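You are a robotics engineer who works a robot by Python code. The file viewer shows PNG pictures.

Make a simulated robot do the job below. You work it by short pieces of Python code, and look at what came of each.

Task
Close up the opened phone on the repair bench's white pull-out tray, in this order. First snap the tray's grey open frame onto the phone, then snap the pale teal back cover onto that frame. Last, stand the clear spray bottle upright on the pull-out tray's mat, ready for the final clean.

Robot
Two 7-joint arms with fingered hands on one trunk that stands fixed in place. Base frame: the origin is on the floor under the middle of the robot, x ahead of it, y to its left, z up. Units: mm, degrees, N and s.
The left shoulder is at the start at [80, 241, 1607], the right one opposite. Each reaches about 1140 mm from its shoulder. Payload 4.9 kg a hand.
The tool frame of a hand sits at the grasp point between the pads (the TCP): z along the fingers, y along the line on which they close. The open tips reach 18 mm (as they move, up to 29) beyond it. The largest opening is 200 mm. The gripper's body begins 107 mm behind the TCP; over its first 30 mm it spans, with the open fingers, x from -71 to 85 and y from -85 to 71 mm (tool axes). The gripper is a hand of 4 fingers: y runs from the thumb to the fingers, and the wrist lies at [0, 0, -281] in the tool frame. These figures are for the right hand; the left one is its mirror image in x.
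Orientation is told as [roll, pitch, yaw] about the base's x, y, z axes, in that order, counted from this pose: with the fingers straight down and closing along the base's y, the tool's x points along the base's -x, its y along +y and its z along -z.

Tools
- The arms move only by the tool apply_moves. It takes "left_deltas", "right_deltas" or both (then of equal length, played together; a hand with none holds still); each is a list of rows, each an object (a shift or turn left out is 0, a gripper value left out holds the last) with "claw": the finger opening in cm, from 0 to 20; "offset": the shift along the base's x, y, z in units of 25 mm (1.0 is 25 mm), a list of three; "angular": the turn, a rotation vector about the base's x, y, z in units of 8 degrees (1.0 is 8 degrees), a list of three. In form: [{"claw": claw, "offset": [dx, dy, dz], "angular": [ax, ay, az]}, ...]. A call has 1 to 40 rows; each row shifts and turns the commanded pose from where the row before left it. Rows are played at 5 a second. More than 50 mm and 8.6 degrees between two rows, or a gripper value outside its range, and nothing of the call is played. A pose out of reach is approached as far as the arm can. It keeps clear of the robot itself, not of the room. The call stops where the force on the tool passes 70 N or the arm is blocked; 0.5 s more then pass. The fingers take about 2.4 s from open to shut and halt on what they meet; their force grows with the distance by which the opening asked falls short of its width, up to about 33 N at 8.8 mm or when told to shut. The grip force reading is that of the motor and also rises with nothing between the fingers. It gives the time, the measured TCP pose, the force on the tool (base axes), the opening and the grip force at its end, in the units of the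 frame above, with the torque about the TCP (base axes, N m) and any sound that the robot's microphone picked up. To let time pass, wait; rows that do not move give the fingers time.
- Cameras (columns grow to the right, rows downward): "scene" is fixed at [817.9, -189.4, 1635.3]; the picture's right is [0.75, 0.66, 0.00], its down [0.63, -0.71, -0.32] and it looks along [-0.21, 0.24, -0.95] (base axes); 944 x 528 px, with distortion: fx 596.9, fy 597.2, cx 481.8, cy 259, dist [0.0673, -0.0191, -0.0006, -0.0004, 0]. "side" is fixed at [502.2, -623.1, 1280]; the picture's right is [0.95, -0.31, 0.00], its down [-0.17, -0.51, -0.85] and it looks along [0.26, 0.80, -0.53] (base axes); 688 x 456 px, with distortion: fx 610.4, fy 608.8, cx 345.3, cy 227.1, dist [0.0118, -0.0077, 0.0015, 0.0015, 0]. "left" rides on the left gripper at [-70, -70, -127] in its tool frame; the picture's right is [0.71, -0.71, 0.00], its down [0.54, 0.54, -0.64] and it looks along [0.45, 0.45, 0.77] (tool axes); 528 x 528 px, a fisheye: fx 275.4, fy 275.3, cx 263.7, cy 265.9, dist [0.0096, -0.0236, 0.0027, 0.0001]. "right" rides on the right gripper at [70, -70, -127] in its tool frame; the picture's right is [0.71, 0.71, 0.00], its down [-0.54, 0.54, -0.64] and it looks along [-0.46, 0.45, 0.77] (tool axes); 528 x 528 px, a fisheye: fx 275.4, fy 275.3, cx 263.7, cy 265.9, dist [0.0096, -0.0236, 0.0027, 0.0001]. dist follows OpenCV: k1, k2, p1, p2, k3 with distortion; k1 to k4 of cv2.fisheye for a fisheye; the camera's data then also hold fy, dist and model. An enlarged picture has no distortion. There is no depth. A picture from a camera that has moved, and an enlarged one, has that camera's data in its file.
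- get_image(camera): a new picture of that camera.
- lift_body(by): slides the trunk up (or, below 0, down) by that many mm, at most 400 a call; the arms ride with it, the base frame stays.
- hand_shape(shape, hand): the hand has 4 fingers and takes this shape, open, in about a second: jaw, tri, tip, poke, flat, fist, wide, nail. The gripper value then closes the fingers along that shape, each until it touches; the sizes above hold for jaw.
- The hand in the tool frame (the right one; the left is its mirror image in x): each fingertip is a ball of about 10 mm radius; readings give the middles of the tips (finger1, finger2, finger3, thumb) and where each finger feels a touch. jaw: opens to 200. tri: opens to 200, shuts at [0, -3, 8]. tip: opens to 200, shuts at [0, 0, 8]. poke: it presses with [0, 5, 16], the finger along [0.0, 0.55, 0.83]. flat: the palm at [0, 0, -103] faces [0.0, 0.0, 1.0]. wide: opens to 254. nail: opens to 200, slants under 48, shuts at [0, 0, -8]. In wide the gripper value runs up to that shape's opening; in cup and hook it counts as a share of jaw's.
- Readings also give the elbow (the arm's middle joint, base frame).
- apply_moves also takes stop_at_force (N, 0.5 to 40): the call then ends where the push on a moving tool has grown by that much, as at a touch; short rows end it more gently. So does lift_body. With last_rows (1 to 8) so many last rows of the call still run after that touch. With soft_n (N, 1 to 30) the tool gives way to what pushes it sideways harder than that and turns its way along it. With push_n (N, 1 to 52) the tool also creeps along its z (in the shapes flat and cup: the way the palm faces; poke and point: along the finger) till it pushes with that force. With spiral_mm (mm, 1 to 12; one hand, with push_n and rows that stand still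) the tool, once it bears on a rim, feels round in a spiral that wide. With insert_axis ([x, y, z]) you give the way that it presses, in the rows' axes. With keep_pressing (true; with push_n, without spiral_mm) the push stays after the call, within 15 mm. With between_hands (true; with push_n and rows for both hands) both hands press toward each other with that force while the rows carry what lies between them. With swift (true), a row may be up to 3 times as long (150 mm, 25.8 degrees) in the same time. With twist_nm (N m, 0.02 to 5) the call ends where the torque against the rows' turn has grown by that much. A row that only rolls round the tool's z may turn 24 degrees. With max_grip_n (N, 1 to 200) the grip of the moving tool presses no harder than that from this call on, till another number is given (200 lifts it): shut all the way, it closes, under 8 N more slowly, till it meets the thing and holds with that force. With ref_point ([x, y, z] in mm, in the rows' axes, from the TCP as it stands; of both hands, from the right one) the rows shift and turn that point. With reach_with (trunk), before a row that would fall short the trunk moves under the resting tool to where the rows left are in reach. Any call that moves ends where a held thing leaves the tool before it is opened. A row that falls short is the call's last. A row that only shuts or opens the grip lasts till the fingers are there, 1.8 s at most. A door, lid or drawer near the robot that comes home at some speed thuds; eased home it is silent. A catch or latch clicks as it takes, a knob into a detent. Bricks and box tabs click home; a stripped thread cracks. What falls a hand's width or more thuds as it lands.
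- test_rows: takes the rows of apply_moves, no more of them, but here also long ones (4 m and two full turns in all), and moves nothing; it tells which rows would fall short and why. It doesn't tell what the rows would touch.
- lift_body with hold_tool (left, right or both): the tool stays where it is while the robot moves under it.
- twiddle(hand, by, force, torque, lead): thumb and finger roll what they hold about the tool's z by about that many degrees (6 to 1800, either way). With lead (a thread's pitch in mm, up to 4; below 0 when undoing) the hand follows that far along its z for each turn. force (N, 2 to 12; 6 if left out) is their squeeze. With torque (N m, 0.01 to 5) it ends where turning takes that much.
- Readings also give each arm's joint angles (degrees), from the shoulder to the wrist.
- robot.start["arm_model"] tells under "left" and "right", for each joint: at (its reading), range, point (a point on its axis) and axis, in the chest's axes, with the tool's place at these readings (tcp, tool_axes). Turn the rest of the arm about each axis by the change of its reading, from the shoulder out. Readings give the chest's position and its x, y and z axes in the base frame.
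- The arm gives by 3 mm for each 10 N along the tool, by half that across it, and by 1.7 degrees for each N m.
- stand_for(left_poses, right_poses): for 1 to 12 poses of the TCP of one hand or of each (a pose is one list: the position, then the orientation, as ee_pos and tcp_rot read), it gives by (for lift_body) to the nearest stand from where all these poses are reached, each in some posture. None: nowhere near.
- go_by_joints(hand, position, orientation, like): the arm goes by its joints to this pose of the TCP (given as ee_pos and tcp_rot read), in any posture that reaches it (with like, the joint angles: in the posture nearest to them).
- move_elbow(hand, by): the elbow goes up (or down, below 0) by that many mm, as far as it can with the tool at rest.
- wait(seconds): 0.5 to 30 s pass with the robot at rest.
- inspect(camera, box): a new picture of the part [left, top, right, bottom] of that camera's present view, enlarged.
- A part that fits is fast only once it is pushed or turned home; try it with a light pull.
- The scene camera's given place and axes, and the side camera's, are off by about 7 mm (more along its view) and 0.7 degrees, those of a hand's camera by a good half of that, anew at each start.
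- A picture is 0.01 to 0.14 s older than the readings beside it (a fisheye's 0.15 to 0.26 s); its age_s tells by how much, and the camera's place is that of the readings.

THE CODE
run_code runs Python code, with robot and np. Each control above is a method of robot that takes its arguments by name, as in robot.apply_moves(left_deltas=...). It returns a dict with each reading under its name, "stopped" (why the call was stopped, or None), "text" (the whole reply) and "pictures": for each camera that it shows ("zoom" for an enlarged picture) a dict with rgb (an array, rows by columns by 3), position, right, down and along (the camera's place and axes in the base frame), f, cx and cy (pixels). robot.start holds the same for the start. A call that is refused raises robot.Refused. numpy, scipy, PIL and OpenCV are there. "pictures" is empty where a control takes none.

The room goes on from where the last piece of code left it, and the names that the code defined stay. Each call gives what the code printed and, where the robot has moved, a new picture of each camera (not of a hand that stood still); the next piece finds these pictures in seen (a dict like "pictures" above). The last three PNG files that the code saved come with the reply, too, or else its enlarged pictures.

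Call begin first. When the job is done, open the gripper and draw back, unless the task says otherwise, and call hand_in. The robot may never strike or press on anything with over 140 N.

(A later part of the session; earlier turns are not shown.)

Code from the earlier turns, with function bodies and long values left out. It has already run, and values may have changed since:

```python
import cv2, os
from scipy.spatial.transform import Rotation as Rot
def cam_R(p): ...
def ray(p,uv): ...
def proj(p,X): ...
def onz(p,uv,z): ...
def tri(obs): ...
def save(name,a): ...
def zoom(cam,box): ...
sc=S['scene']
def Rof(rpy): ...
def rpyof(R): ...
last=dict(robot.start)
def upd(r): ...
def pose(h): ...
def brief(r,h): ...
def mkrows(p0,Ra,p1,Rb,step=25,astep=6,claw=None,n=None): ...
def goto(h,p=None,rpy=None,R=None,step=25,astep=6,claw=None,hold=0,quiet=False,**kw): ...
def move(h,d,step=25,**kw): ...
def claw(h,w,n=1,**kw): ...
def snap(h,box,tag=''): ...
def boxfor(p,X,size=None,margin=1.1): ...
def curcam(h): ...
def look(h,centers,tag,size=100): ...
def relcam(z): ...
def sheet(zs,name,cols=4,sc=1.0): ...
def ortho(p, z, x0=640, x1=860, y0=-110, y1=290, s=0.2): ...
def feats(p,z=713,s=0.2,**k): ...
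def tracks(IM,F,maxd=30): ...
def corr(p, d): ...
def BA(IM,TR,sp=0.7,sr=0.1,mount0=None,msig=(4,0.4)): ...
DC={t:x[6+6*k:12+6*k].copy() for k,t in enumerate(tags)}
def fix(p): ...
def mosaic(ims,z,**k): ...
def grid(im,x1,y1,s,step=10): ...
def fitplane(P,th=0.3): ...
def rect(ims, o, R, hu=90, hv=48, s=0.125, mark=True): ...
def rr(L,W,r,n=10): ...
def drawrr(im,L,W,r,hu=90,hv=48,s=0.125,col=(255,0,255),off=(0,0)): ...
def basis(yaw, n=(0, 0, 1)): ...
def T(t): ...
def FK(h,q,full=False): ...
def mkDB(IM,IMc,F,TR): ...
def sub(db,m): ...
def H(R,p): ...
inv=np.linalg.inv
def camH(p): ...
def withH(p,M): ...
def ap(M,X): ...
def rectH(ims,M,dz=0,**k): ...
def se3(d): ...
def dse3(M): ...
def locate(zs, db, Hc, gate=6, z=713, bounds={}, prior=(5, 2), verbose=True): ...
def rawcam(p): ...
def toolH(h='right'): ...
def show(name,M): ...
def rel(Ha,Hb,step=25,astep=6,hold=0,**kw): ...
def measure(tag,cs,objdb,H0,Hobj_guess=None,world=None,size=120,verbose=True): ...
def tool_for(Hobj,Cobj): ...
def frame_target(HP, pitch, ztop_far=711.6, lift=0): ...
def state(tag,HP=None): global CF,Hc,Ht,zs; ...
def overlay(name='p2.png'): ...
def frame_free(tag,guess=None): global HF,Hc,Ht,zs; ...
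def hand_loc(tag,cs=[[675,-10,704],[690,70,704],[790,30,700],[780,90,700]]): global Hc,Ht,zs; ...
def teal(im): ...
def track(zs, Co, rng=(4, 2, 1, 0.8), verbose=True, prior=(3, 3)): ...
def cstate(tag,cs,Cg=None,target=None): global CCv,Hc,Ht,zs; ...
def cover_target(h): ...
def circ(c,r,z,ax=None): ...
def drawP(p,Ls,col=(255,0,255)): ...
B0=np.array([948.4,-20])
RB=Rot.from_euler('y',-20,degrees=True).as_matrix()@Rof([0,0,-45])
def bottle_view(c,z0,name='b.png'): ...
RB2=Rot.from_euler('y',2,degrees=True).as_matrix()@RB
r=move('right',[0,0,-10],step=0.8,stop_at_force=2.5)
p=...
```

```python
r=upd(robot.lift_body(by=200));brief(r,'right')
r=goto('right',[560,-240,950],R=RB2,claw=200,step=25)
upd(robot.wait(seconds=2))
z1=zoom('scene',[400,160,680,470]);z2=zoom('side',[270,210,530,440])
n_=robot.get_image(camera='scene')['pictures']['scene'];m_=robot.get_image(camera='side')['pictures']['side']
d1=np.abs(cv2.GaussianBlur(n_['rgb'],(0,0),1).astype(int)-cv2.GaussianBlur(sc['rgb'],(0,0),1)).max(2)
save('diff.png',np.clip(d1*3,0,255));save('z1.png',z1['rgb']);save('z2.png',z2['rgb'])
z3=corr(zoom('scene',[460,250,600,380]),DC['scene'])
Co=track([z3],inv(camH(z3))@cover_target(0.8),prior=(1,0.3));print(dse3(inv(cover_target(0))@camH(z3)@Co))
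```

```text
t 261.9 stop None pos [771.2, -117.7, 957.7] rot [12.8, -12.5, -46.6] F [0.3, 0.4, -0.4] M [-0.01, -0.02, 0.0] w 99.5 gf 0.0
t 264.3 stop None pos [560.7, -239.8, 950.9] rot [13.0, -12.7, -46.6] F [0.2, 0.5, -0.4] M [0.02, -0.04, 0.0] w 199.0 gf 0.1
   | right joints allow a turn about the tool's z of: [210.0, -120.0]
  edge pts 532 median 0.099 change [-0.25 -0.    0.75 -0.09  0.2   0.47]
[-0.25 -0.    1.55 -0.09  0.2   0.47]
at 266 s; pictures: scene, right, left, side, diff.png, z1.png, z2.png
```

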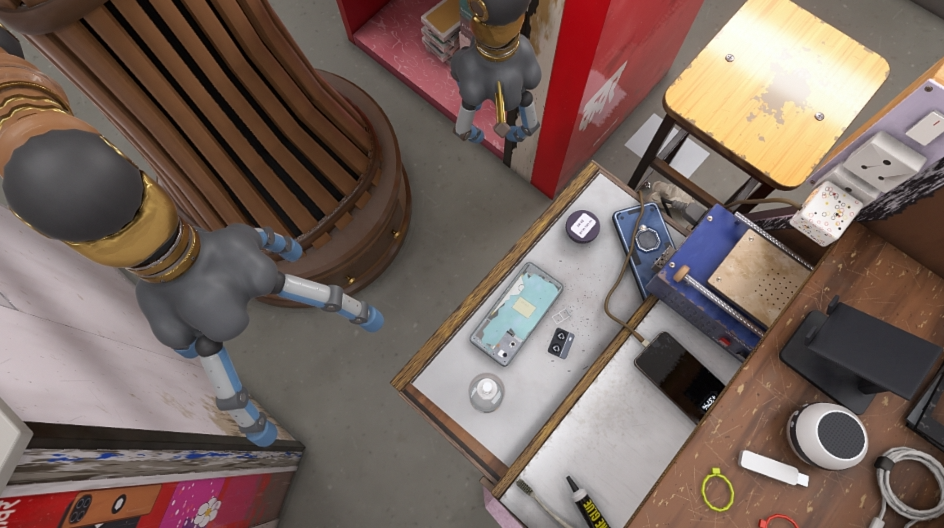

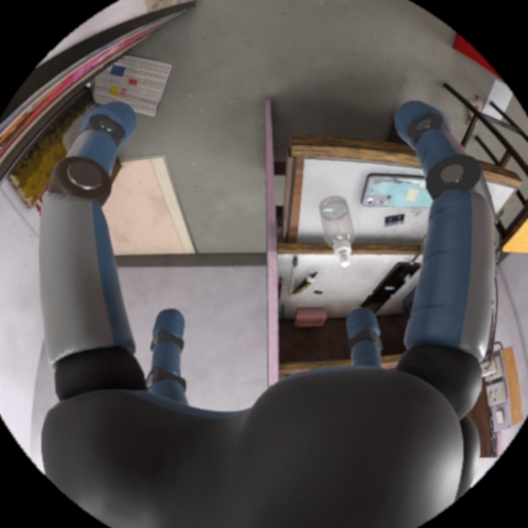

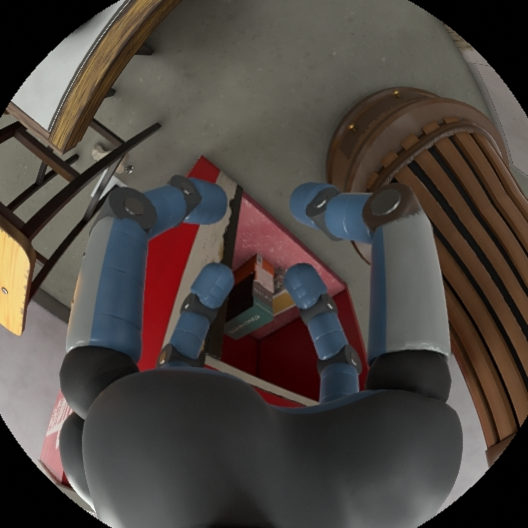

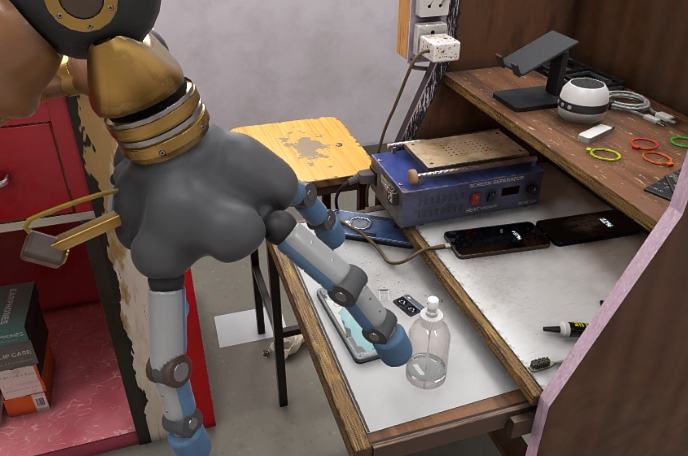

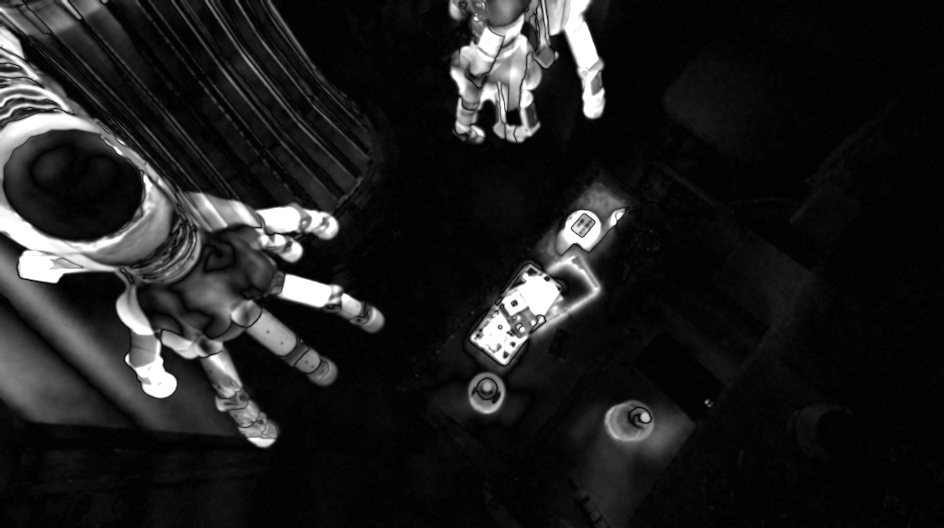

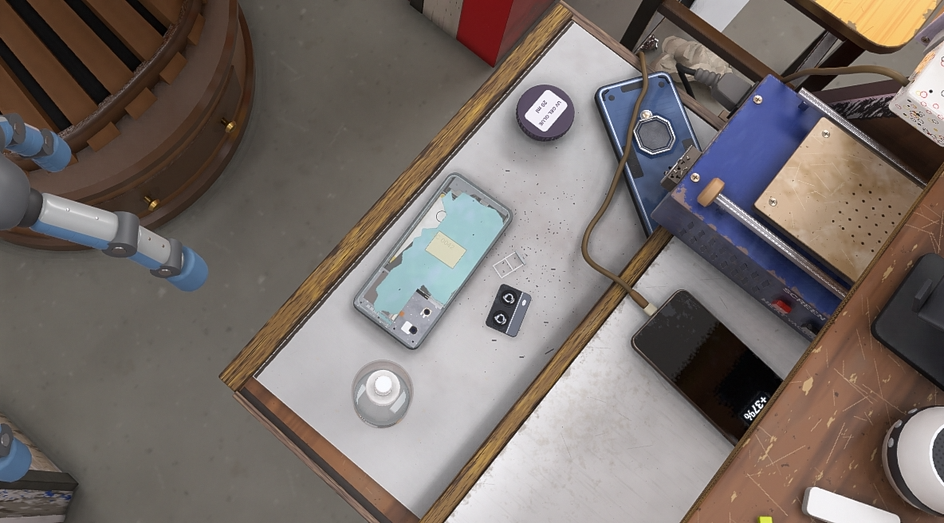

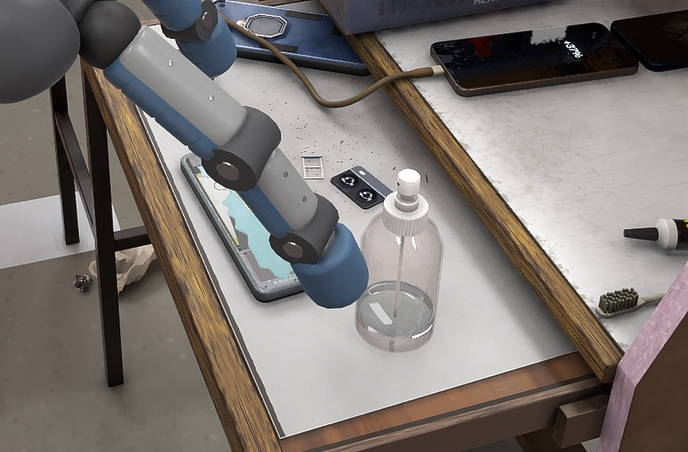

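```python
claw('left',200,3)
```

```text
t 268.6 stop None pos [489.0, 230.1, 760.3] rot [0.0, -0.1, -0.2] F [-0.5, -0.6, 1.2] M [0.03, -0.01, -0.04] w 199.0 gf 0.0
   | left_mean force: [0.11, 0.02, 0.08]
   | right_mean force: [0.02, -0.04, -0.09]
   | left joints allow a turn about the tool's z of: [260.0, -80.0]
at 269 s; pictures: scene, left, side
```

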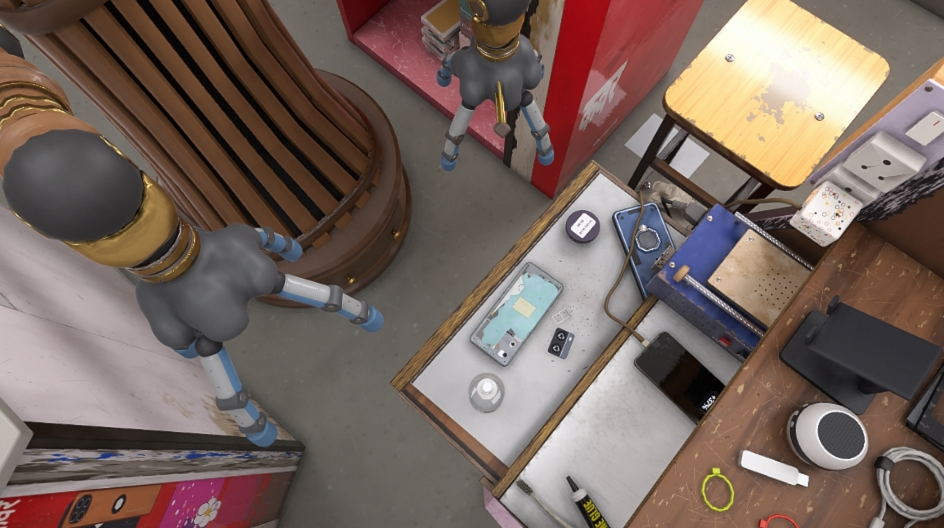

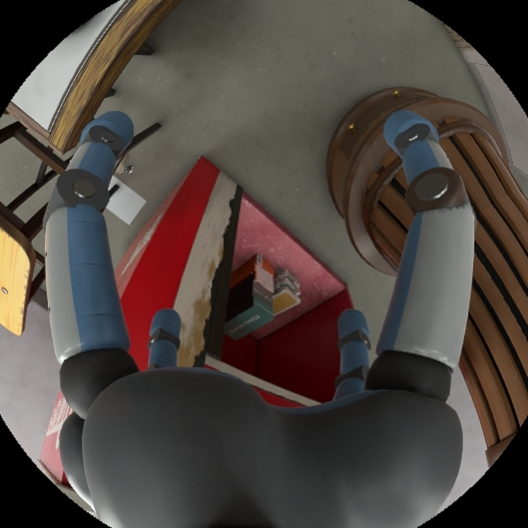

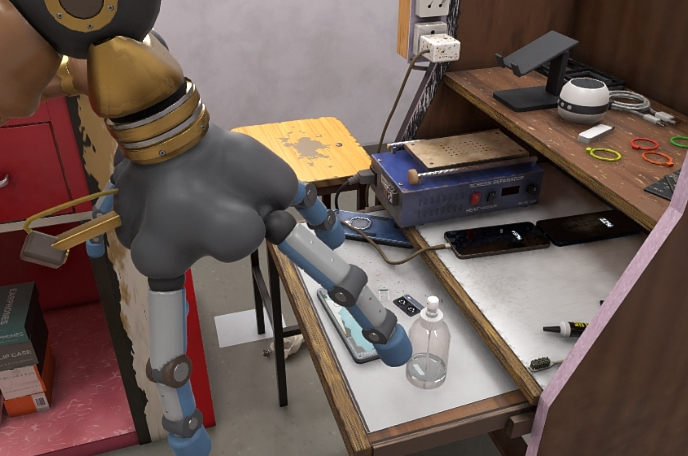

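Request:
hand_in()

```text
Handed in.
```

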